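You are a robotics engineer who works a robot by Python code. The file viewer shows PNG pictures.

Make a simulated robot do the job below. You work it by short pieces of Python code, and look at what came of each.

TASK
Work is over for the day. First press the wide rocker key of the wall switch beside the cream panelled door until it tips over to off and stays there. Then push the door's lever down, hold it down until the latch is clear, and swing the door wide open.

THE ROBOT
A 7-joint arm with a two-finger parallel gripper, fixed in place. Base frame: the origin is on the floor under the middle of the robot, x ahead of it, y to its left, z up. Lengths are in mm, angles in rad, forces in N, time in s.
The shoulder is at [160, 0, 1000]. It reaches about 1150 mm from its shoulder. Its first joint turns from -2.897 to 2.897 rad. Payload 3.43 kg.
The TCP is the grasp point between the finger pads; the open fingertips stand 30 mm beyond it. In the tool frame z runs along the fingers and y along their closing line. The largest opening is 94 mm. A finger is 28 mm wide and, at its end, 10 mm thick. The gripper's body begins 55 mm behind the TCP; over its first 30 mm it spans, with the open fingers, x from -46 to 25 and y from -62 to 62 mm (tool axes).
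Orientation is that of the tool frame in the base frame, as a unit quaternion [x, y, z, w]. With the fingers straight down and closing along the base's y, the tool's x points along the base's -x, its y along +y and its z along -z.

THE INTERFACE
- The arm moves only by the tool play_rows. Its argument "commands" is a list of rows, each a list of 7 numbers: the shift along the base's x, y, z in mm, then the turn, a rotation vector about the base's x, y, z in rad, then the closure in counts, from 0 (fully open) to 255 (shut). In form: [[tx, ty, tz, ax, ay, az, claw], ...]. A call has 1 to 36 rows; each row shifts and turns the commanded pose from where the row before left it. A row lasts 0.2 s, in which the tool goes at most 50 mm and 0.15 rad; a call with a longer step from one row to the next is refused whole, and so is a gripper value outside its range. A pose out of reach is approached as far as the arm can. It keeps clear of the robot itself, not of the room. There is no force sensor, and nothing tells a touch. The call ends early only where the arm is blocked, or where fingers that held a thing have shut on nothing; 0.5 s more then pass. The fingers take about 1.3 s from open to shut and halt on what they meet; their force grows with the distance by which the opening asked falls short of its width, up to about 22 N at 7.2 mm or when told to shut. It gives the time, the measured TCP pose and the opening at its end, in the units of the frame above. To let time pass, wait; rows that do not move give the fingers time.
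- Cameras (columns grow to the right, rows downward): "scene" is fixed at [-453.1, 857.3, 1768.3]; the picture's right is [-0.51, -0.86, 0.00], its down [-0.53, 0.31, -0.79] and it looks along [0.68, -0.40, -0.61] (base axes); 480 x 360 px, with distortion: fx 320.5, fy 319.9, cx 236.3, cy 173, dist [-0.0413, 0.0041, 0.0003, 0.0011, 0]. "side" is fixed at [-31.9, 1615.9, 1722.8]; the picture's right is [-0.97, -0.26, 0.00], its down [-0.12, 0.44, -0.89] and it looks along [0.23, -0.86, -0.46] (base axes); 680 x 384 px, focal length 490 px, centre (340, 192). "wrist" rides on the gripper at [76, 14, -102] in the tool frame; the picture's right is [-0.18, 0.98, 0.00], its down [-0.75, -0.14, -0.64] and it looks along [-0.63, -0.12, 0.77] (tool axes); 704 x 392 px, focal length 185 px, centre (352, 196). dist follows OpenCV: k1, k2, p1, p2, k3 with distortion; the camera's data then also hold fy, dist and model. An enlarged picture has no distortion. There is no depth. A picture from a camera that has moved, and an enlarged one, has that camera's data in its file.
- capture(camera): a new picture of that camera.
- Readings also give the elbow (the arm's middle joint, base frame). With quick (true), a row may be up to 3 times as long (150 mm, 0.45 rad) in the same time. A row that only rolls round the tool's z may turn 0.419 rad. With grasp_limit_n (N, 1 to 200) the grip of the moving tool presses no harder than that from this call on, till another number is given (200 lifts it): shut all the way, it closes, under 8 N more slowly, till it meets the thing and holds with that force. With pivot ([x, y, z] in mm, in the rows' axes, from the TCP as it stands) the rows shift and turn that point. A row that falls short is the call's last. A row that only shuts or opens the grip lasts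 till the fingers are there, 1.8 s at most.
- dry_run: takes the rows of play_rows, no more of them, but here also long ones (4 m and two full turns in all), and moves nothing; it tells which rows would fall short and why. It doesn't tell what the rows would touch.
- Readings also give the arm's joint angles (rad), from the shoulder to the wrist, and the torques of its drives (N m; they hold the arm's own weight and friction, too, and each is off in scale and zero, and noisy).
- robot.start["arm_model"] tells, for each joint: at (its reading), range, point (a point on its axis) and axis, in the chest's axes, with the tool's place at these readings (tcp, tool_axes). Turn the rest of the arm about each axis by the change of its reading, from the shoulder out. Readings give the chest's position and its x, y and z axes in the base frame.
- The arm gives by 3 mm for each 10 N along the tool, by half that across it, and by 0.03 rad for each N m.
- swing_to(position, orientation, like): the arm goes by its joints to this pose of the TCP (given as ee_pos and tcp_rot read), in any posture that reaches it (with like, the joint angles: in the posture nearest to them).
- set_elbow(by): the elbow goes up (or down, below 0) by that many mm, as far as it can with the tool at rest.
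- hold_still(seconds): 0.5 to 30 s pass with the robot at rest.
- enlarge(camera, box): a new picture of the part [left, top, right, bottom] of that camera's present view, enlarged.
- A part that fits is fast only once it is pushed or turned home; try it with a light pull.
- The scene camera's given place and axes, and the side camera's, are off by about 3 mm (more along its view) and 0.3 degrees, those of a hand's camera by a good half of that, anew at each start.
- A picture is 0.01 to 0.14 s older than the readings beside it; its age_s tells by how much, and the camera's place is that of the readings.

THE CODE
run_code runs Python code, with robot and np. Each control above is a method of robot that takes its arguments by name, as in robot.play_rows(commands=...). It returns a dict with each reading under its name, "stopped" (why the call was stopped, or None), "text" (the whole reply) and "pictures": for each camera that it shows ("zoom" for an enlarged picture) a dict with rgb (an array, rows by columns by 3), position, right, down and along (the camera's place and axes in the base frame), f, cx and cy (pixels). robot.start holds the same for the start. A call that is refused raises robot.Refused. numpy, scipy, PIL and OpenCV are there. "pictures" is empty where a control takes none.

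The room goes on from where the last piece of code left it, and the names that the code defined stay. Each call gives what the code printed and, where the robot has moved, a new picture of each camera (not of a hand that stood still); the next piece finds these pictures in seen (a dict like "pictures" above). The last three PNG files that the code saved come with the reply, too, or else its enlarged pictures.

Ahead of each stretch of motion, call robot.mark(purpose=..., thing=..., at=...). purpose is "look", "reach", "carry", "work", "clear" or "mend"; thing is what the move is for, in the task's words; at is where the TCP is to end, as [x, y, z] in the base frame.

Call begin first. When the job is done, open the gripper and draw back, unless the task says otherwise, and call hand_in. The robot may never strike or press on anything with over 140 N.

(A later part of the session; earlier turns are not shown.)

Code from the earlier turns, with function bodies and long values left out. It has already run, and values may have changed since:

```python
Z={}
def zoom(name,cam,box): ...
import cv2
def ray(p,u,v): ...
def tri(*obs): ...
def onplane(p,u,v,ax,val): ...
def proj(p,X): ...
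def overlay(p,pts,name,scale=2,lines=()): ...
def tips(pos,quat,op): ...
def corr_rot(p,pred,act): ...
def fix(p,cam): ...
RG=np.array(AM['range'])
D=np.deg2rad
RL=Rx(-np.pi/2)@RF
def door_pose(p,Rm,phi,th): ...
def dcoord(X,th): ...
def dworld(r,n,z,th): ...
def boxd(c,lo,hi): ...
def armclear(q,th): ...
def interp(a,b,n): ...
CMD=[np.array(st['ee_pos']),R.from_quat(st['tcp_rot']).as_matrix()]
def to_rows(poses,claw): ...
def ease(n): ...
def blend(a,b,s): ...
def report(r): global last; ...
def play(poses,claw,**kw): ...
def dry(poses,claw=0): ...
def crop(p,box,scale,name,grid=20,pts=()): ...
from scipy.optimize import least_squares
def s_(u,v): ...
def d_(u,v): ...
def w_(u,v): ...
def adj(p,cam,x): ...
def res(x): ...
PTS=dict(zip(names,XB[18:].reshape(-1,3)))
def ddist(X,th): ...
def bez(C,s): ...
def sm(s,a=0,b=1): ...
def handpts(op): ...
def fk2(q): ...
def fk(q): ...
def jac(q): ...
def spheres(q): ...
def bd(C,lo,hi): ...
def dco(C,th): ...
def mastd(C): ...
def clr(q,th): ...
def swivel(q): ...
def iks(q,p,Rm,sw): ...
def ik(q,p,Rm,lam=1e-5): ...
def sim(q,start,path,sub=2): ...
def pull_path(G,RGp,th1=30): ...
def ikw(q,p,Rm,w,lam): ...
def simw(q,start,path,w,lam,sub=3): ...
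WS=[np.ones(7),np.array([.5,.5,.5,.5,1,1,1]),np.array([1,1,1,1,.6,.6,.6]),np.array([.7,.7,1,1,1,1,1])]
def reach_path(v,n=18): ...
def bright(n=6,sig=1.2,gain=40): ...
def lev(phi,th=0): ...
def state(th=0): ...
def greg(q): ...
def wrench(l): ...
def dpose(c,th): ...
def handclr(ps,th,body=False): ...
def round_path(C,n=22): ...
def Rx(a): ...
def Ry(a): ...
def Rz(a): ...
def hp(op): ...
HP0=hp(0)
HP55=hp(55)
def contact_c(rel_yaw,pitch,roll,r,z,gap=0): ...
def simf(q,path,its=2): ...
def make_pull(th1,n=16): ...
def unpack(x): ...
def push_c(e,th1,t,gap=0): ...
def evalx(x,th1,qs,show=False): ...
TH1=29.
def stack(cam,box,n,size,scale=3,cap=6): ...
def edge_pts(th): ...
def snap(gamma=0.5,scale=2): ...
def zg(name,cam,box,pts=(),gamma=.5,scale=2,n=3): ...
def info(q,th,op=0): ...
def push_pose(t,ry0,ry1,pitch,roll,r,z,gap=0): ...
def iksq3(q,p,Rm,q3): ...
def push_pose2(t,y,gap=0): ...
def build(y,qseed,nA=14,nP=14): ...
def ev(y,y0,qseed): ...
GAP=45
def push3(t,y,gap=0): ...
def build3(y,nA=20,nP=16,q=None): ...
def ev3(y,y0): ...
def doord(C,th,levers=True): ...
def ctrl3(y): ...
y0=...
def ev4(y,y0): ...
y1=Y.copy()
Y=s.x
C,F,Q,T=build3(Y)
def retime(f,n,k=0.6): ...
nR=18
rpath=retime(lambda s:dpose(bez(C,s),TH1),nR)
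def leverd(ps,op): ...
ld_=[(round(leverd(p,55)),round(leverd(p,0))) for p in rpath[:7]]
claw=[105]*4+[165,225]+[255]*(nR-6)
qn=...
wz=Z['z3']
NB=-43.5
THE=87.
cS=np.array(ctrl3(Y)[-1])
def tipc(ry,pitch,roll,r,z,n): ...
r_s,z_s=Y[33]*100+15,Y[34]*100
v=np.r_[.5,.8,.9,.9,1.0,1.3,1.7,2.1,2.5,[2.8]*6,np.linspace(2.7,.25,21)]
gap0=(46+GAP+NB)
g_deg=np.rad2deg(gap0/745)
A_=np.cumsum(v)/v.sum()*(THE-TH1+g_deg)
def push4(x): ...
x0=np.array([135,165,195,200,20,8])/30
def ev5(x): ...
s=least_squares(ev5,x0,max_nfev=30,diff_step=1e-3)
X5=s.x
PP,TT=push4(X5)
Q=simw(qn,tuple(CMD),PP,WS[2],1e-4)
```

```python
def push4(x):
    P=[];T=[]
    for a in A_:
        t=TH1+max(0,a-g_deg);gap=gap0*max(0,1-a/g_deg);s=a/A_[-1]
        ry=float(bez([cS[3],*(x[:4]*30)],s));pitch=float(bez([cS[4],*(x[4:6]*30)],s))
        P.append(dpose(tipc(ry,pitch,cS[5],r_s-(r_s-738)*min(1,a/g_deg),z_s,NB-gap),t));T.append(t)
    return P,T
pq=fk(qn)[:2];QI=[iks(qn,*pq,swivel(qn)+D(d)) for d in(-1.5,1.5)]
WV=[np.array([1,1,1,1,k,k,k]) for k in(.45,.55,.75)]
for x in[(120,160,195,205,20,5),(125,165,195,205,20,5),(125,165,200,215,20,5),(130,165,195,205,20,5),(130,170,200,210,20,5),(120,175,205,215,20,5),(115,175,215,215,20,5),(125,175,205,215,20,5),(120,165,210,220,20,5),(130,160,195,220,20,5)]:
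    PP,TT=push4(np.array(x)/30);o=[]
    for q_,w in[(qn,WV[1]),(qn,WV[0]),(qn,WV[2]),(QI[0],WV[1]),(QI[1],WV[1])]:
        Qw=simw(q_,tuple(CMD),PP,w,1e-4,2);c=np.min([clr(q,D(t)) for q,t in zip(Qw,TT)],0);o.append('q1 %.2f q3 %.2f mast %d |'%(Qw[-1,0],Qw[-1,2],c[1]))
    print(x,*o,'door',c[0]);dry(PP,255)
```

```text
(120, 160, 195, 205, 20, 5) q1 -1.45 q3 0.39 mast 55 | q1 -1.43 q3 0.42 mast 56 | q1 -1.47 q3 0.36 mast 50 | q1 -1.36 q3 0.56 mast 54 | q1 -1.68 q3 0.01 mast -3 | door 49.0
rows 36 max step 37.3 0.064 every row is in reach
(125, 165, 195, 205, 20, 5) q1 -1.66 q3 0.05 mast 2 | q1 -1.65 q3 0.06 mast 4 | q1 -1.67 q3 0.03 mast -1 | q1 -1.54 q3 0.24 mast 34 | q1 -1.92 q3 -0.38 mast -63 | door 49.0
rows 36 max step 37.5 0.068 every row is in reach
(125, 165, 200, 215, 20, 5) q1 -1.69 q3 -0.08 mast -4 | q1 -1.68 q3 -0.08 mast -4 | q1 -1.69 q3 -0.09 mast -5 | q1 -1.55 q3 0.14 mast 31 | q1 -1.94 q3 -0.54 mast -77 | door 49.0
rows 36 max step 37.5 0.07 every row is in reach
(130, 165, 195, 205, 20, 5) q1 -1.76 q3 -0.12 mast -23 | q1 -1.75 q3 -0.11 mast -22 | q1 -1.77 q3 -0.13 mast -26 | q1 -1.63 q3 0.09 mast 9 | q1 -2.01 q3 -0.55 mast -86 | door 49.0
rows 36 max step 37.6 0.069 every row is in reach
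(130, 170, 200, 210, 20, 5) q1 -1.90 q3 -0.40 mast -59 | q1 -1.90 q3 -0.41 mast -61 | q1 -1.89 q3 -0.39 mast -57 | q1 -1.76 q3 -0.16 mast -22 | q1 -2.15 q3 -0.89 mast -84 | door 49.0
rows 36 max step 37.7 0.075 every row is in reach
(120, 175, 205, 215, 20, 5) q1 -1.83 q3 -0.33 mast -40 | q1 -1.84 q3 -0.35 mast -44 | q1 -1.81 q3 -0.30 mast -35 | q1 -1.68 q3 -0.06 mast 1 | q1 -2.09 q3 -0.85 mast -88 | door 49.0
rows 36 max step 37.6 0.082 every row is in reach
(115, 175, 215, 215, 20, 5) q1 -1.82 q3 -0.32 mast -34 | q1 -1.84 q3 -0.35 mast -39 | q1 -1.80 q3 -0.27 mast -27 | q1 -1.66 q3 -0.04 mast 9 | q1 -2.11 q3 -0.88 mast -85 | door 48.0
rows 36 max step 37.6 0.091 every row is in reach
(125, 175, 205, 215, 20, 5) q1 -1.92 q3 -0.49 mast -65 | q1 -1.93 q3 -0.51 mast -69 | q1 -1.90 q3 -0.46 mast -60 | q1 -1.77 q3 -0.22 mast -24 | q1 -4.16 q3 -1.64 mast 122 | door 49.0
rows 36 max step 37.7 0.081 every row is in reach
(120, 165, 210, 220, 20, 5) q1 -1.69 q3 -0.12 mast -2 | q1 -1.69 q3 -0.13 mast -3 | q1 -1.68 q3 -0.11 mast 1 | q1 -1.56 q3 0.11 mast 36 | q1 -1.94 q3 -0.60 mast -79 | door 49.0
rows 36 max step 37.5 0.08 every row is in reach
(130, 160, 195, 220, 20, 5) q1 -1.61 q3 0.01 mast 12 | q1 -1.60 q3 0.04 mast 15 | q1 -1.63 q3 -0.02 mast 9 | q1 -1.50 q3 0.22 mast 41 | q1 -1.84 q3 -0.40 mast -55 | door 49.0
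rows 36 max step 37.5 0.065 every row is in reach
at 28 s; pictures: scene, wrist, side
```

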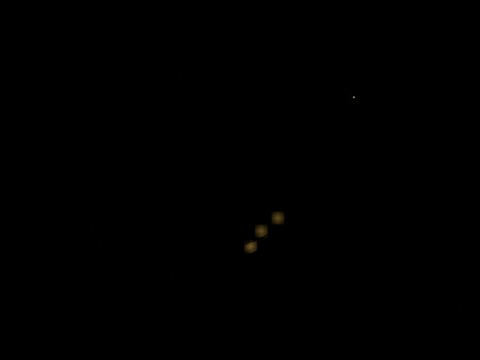

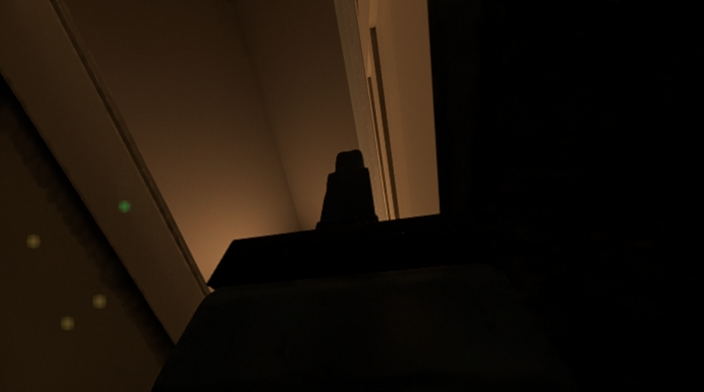

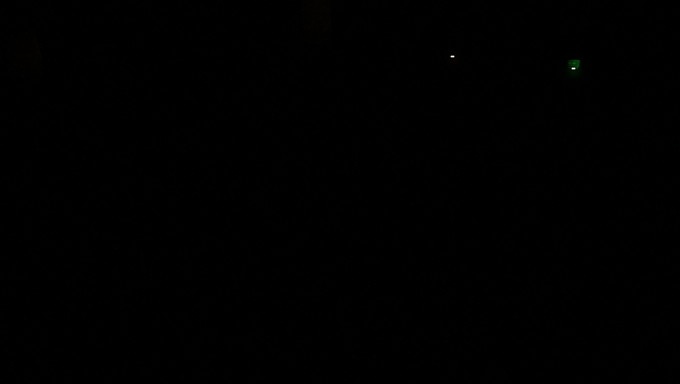

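```python
for x in[(118,157,195,210,20,5),(115,157,198,215,20,5),(120,150,200,215,20,5),(115,152,205,215,20,5),(112,155,205,215,20,5),(120,145,205,215,20,5),(115,150,200,210,20,5)]:
    PP,TT=push4(np.array(x)/30);o=[]
    for q_,w in[(QI[0],WV[1]),(QI[1],WV[1]),(qn,WV[2]),(qn,WV[1])]:
        Qw=simw(q_,tuple(CMD),PP,w,1e-4,2);c=np.min([clr(q,D(t)) for q,t in zip(Qw,TT)],0);o.append('q1 %.2f q3 %.2f mast %d |'%(Qw[-1,0],Qw[-1,2],c[1]))
    bc=min(doord((p+HP0@Rm.T)[HP0[:,2]<-50],D(t)).min() for (p,Rm),t in zip(PP,TT))
    print(x,*o,'door',c[0],'body',round(bc),'max',np.abs(Qw).max(0).round(2));dry(PP,255)
```

```text
(118, 157, 195, 210, 20, 5) q1 -1.16 q3 0.93 mast 47 | q1 -1.53 q3 0.22 mast 30 | q1 -1.32 q3 0.60 mast 54 | q1 -1.26 q3 0.70 mast 53 | door 48.0 body 20 max [1.44 0.74 0.7  2.49 2.5  0.4  2.59]
rows 36 max step 37.3 0.064 every row is in reach
(115, 157, 198, 215, 20, 5) q1 -1.16 q3 0.91 mast 47 | q1 -1.53 q3 0.18 mast 32 | q1 -1.33 q3 0.55 mast 55 | q1 -1.29 q3 0.62 mast 54 | door 48.0 body 19 max [1.41 0.74 0.64 2.49 2.46 0.43 2.52]
rows 36 max step 37.2 0.07 every row is in reach
(120, 150, 200, 215, 20, 5) q1 -1.12 q3 1.02 mast 44 | q1 -1.49 q3 0.26 mast 41 | q1 -1.30 q3 0.61 mast 52 | q1 -1.24 q3 0.71 mast 50 | door 49.0 body 20 max [1.45 0.76 0.74 2.49 2.5  0.41 2.56]
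rows 36 max step 37.2 0.067 every row is in reach
(115, 152, 205, 215, 20, 5) q1 -1.18 q3 0.85 mast 46 | q1 -1.54 q3 0.17 mast 36 | q1 -1.33 q3 0.54 mast 54 | q1 -1.30 q3 0.59 mast 53 | door 48.0 body 19 max [1.4  0.73 0.62 2.49 2.45 0.45 2.49]
rows 36 max step 37.1 0.075 every row is in reach
(112, 155, 205, 215, 20, 5) q1 -1.20 q3 0.81 mast 47 | q1 -1.55 q3 0.15 mast 33 | q1 -1.34 q3 0.52 mast 55 | q1 -1.32 q3 0.57 mast 54 | door 48.0 body 19 max [1.38 0.72 0.59 2.49 2.44 0.46 2.47]
rows 36 max step 37.1 0.078 every row is in reach
(120, 145, 205, 215, 20, 5) q1 -1.01 q3 1.53 mast 40 | q1 -1.46 q3 0.31 mast 52 | q1 -1.27 q3 0.66 mast 49 | q1 -1.22 q3 0.77 mast 47 | door 49.0 body 20 max [1.44 0.78 0.81 2.49 2.51 0.41 2.56]
rows 36 max step 37.1 0.069 every row is in reach
(115, 150, 200, 210, 20, 5) q1 -1.11 q3 1.05 mast 33 | q1 -1.37 q3 0.51 mast 51 | q1 -1.18 q3 0.87 mast 43 | q1 -1.15 q3 0.95 mast 41 | door 48.0 body 19 max [1.4  0.82 0.95 2.49 2.56 0.37 2.73]
rows 36 max step 37.1 0.069 every row is in reach
at 28 s; pictures: scene, wrist, side
```

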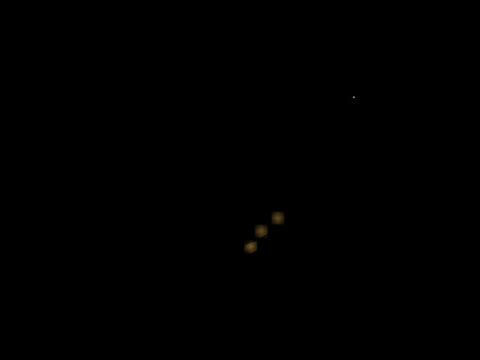

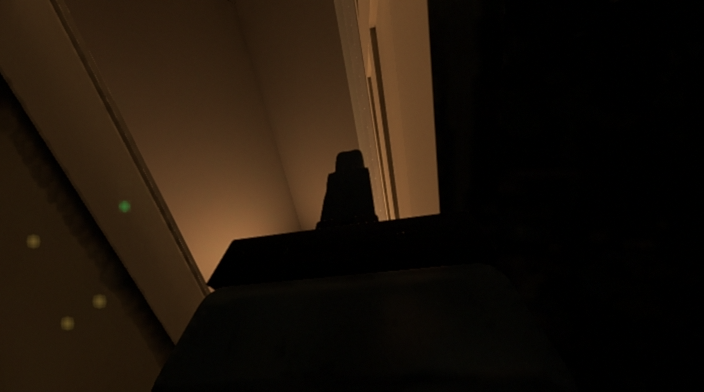

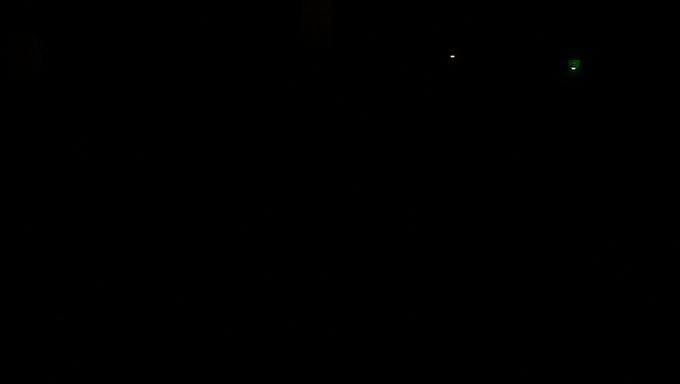

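```python
PP,TT=push4(np.array((120,150,200,215,20,5))/30)
r=dry(PP,255)
if r['text'].startswith('every'):
    robot.mark(purpose='work',thing='cream panelled door',at=[float(v) for v in PP[-1][0]])
    play(PP,255);qn=np.array(last['joint angles']);print(info(qn,THE),wrench(last).round(1))
    zg('z1','scene',[0,40,330,330],edge_pts(THE));zg('z2','side',[330,60,660,330],edge_pts(THE));zg('z3','wrist',[50,0,650,330],[dworld(781.6,-43,z,D(THE)) for z in range(900,1500,25)]);
```

```text
rows 36 max step 37.2 0.067 every row is in reach
stopped None t 35.1 pos [-17.9, 928.5, 1235.9] open 0.0
 err [-0.448 -1.206  2.227] [-0.008 -0.001 -0.002]
 q [-1.347, 0.709, 0.515, 1.26, 1.728, 0.424, -2.122] elbow [216.5, 348.5, 1352.8]
 tau [-0.58, -37.66, 5.5, -12.03, 0.65, 0.62, -0.1]
[ 722.  -76. 1237.] [-1.35  0.71  0.52  1.26  1.73  0.42 -2.12] sw -19 door 75 mast 100 hand -7 body 29 wall 381 [-1.1 -2.1 -1.2  0.7  0.3 -0.9]
z1 mean 0.4 p99 1.0
z2 mean 0.3 p99 1.0
z3 mean 18.1 p99 69.3
at 35 s; pictures: scene, wrist, side, z1.png, z2.png, z3.png
```

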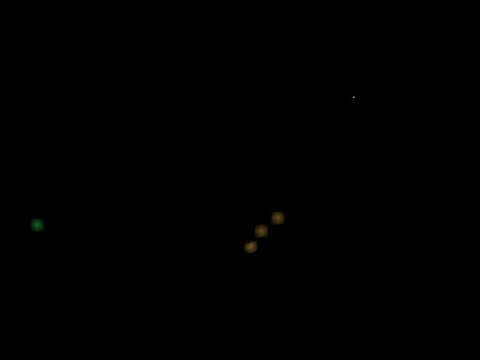

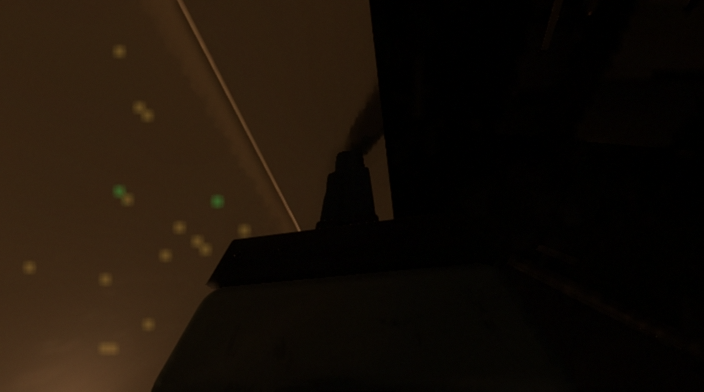

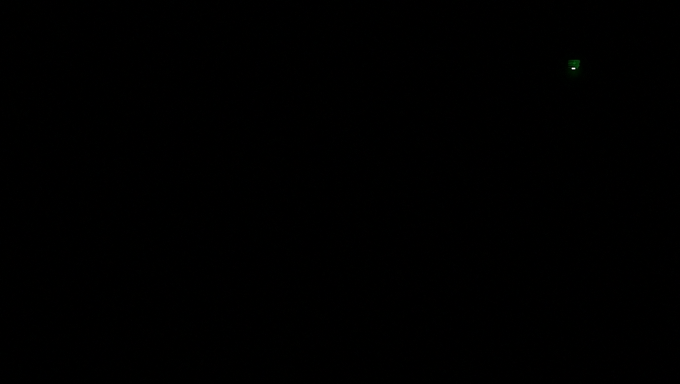

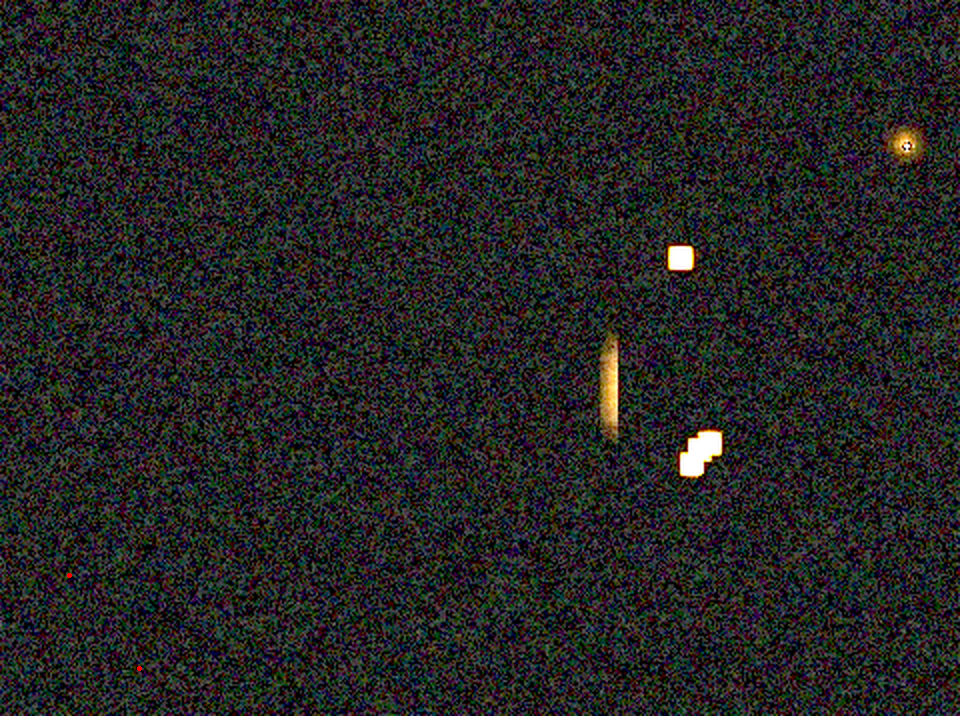

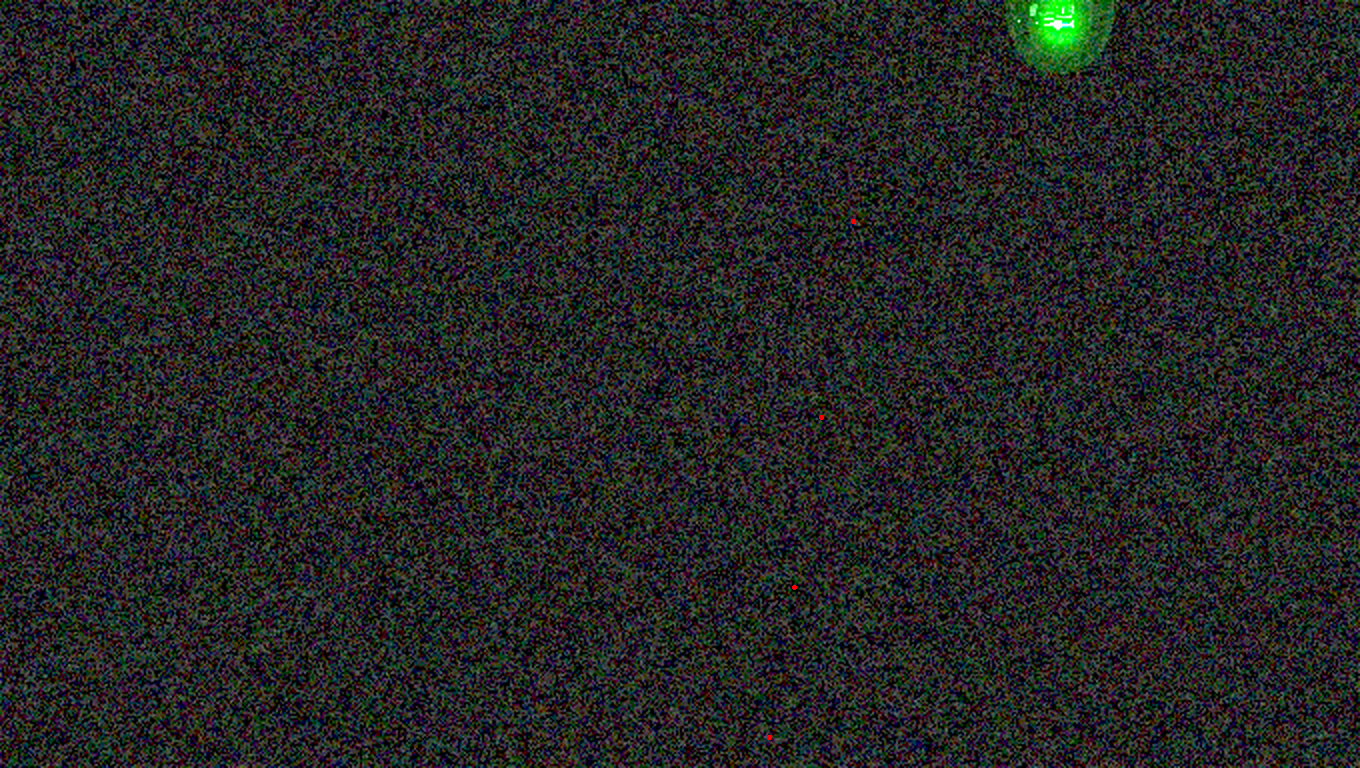

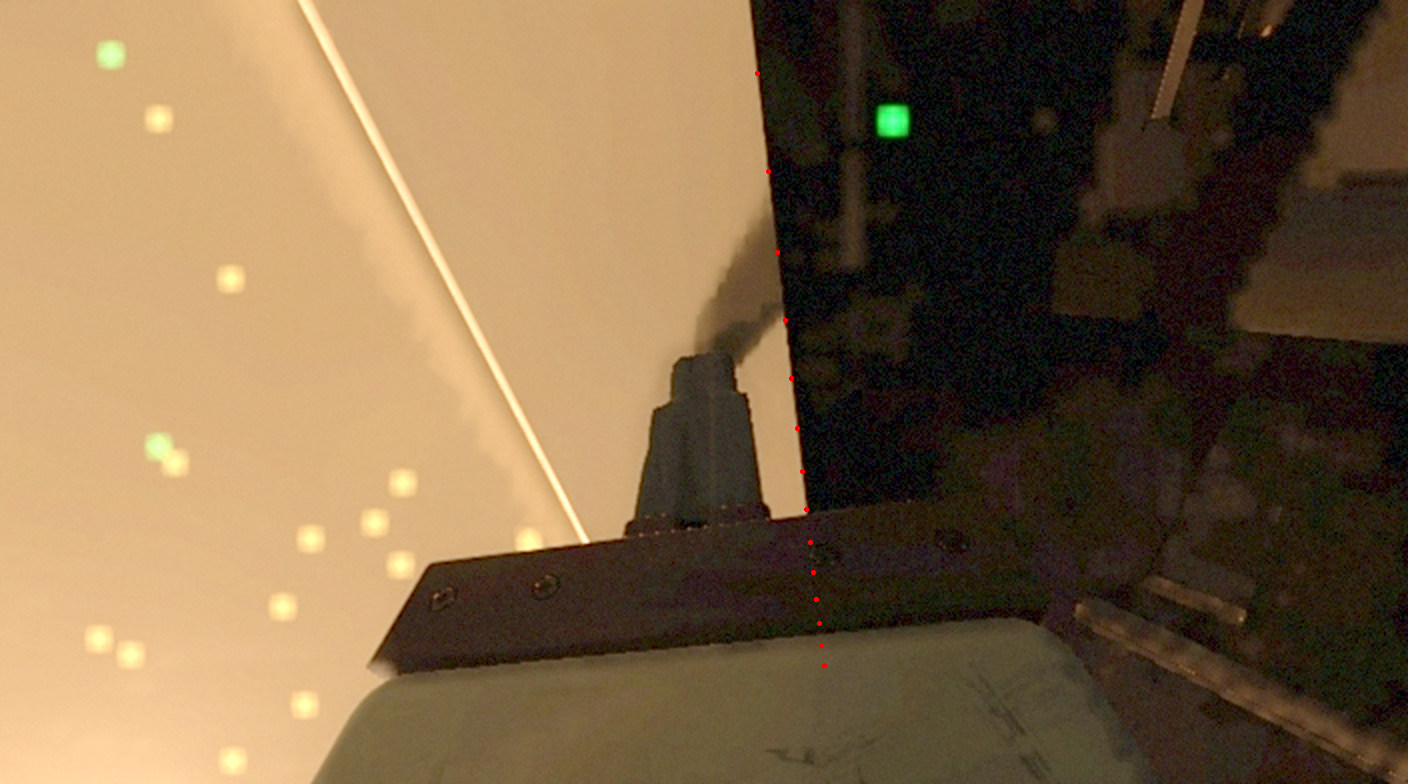

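```python
p0,Rm=CMD[0].copy(),CMD[1].copy()
path=[(p0+np.array([85,-165,0])*s,Rm) for s in ease(8)]
Qw=simw(qn,tuple(CMD),path,WV[1],1e-4);c=np.min([clr(q,D(THE)) for q in Qw],0);print(c)
r=dry(path)
if r['text'].startswith('every') and c.min()>40:
    robot.mark(purpose='clear',thing='cream panelled door',at=[float(v) for v in path[-1][0]])
    play(path,[255,225,170,115,60,0,0,0])
    zg('z3','wrist',[150,0,600,260],[dworld(781.6,-43,z,D(THE)) for z in range(900,1600,50)])
    zg('z1','scene',[262,65,298,95],[PTS[k] for k in('kTL','kBL','kTR','kBR')])
    zg('z2','side',[490,100,640,200],edge_pts(THE));
```

```text
[ 82. 103.]
rows 8 max step 34.1 0.0 every row is in reach
stopped None t 37.2 pos [67.6, 763.6, 1233.5] open 93.8
 err [ 0.052 -1.106 -0.173] [0.004 0.003 0.001]
 q [-1.105, 0.384, 0.524, 1.796, 2.005, 0.675, -2.377] elbow [238.6, 205.0, 1448.4]
 tau [-0.64, -25.51, 3.72, -11.91, 0.57, 0.77, -0.01]
z3 mean 14.5 p99 60.3
z1 mean 14.8 p99 82.0
z2 mean 0.7 p99 4.3
at 37 s; pictures: scene, wrist, side, z3.png, z1.png, z2.png
```

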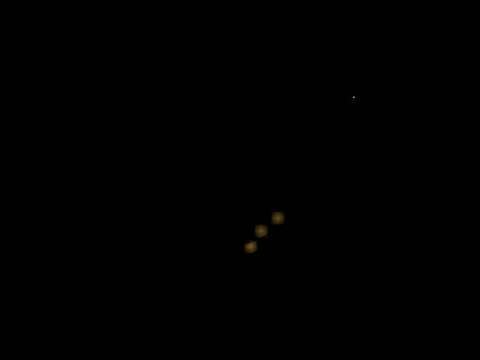

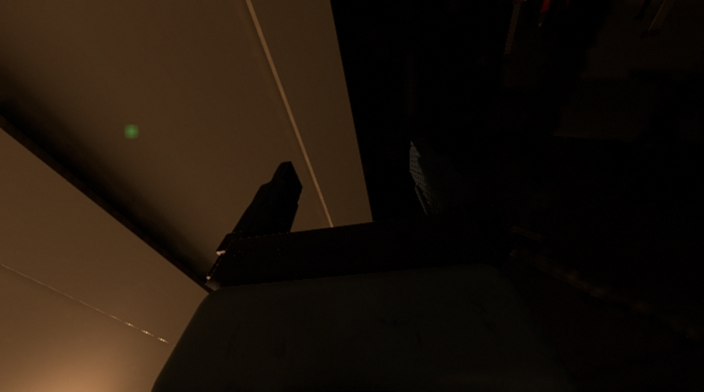

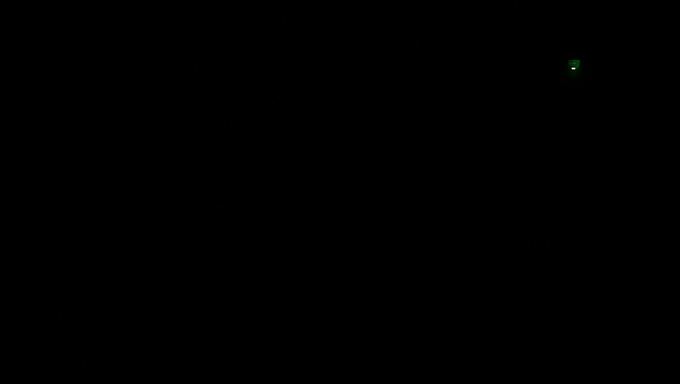

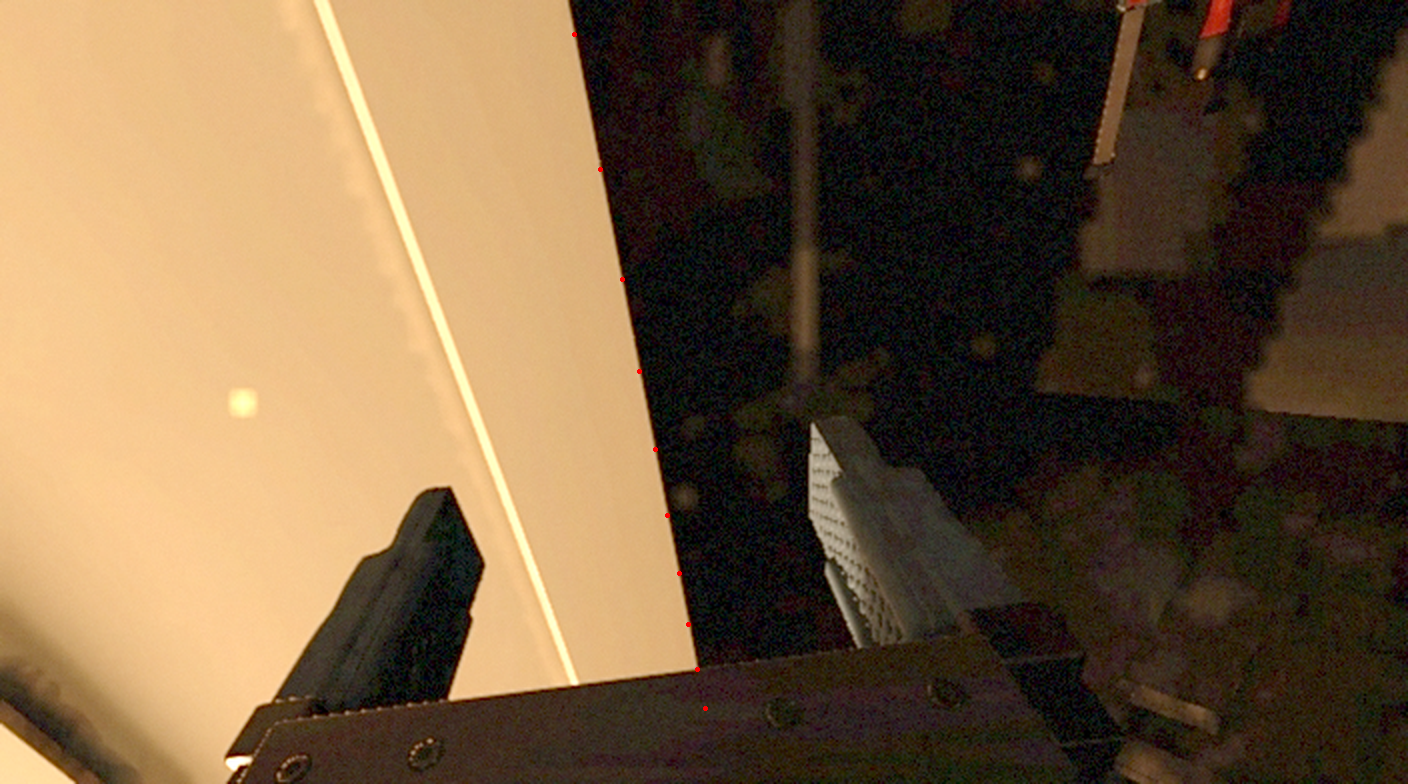

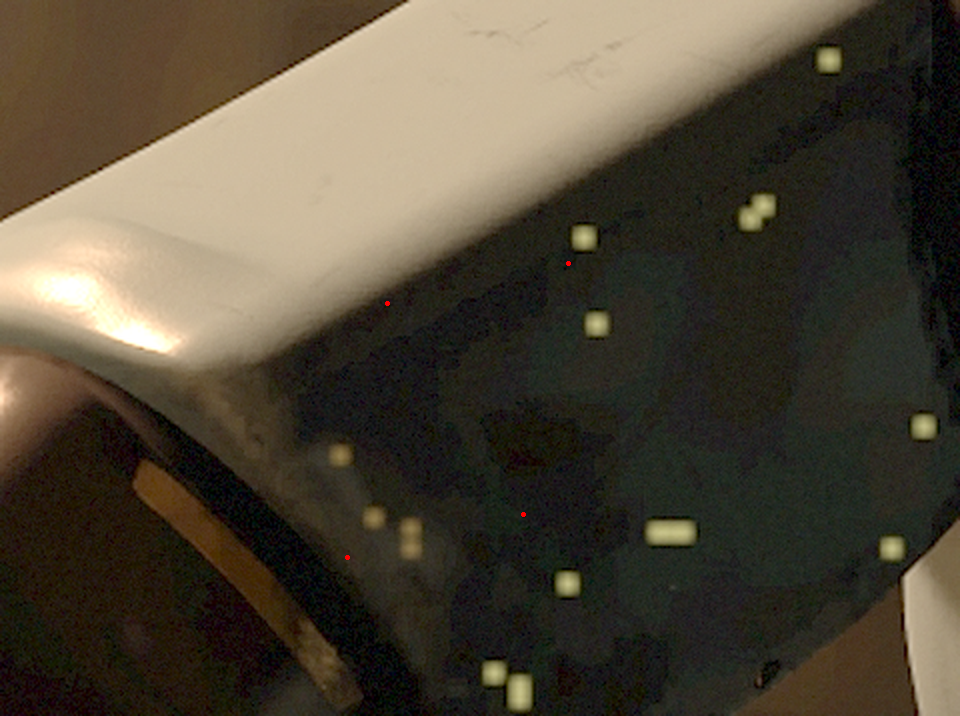

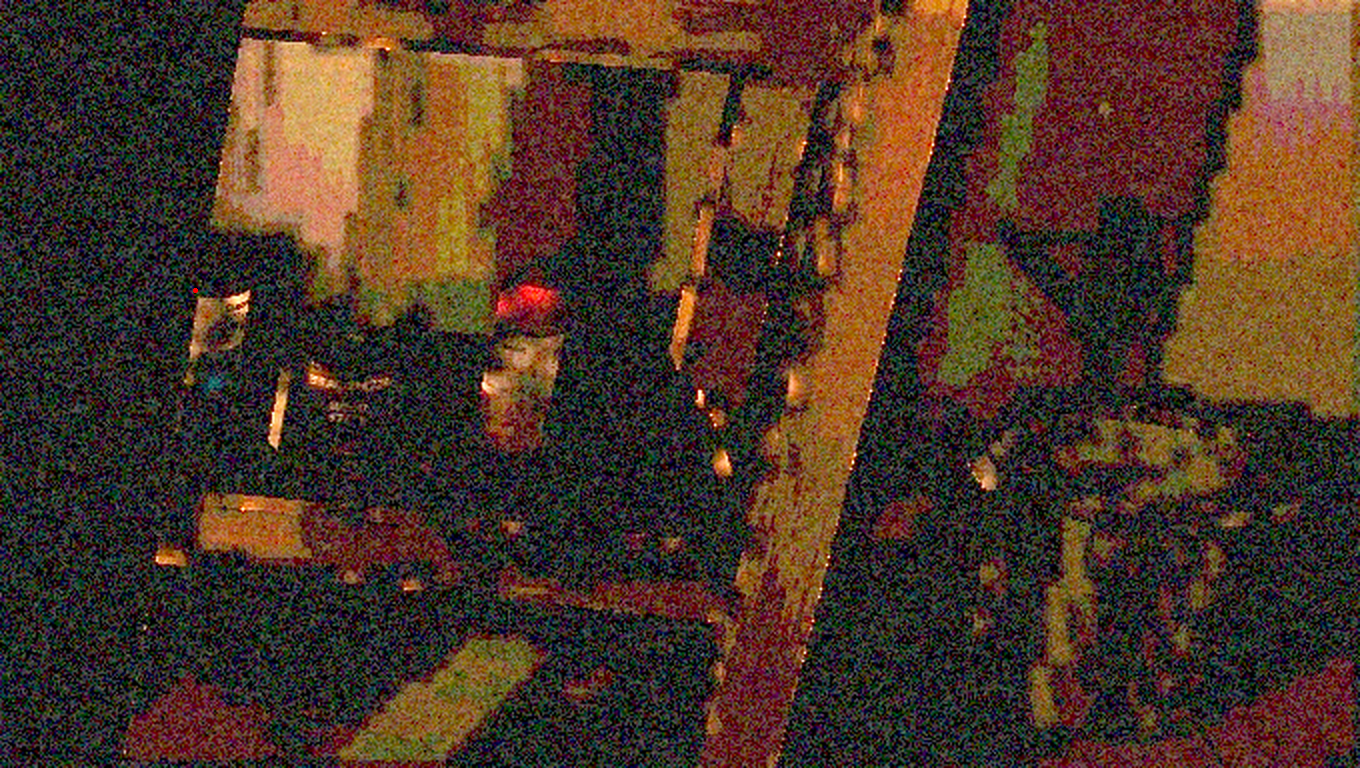

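Request:
hand_in()

```text
Handed in.
```

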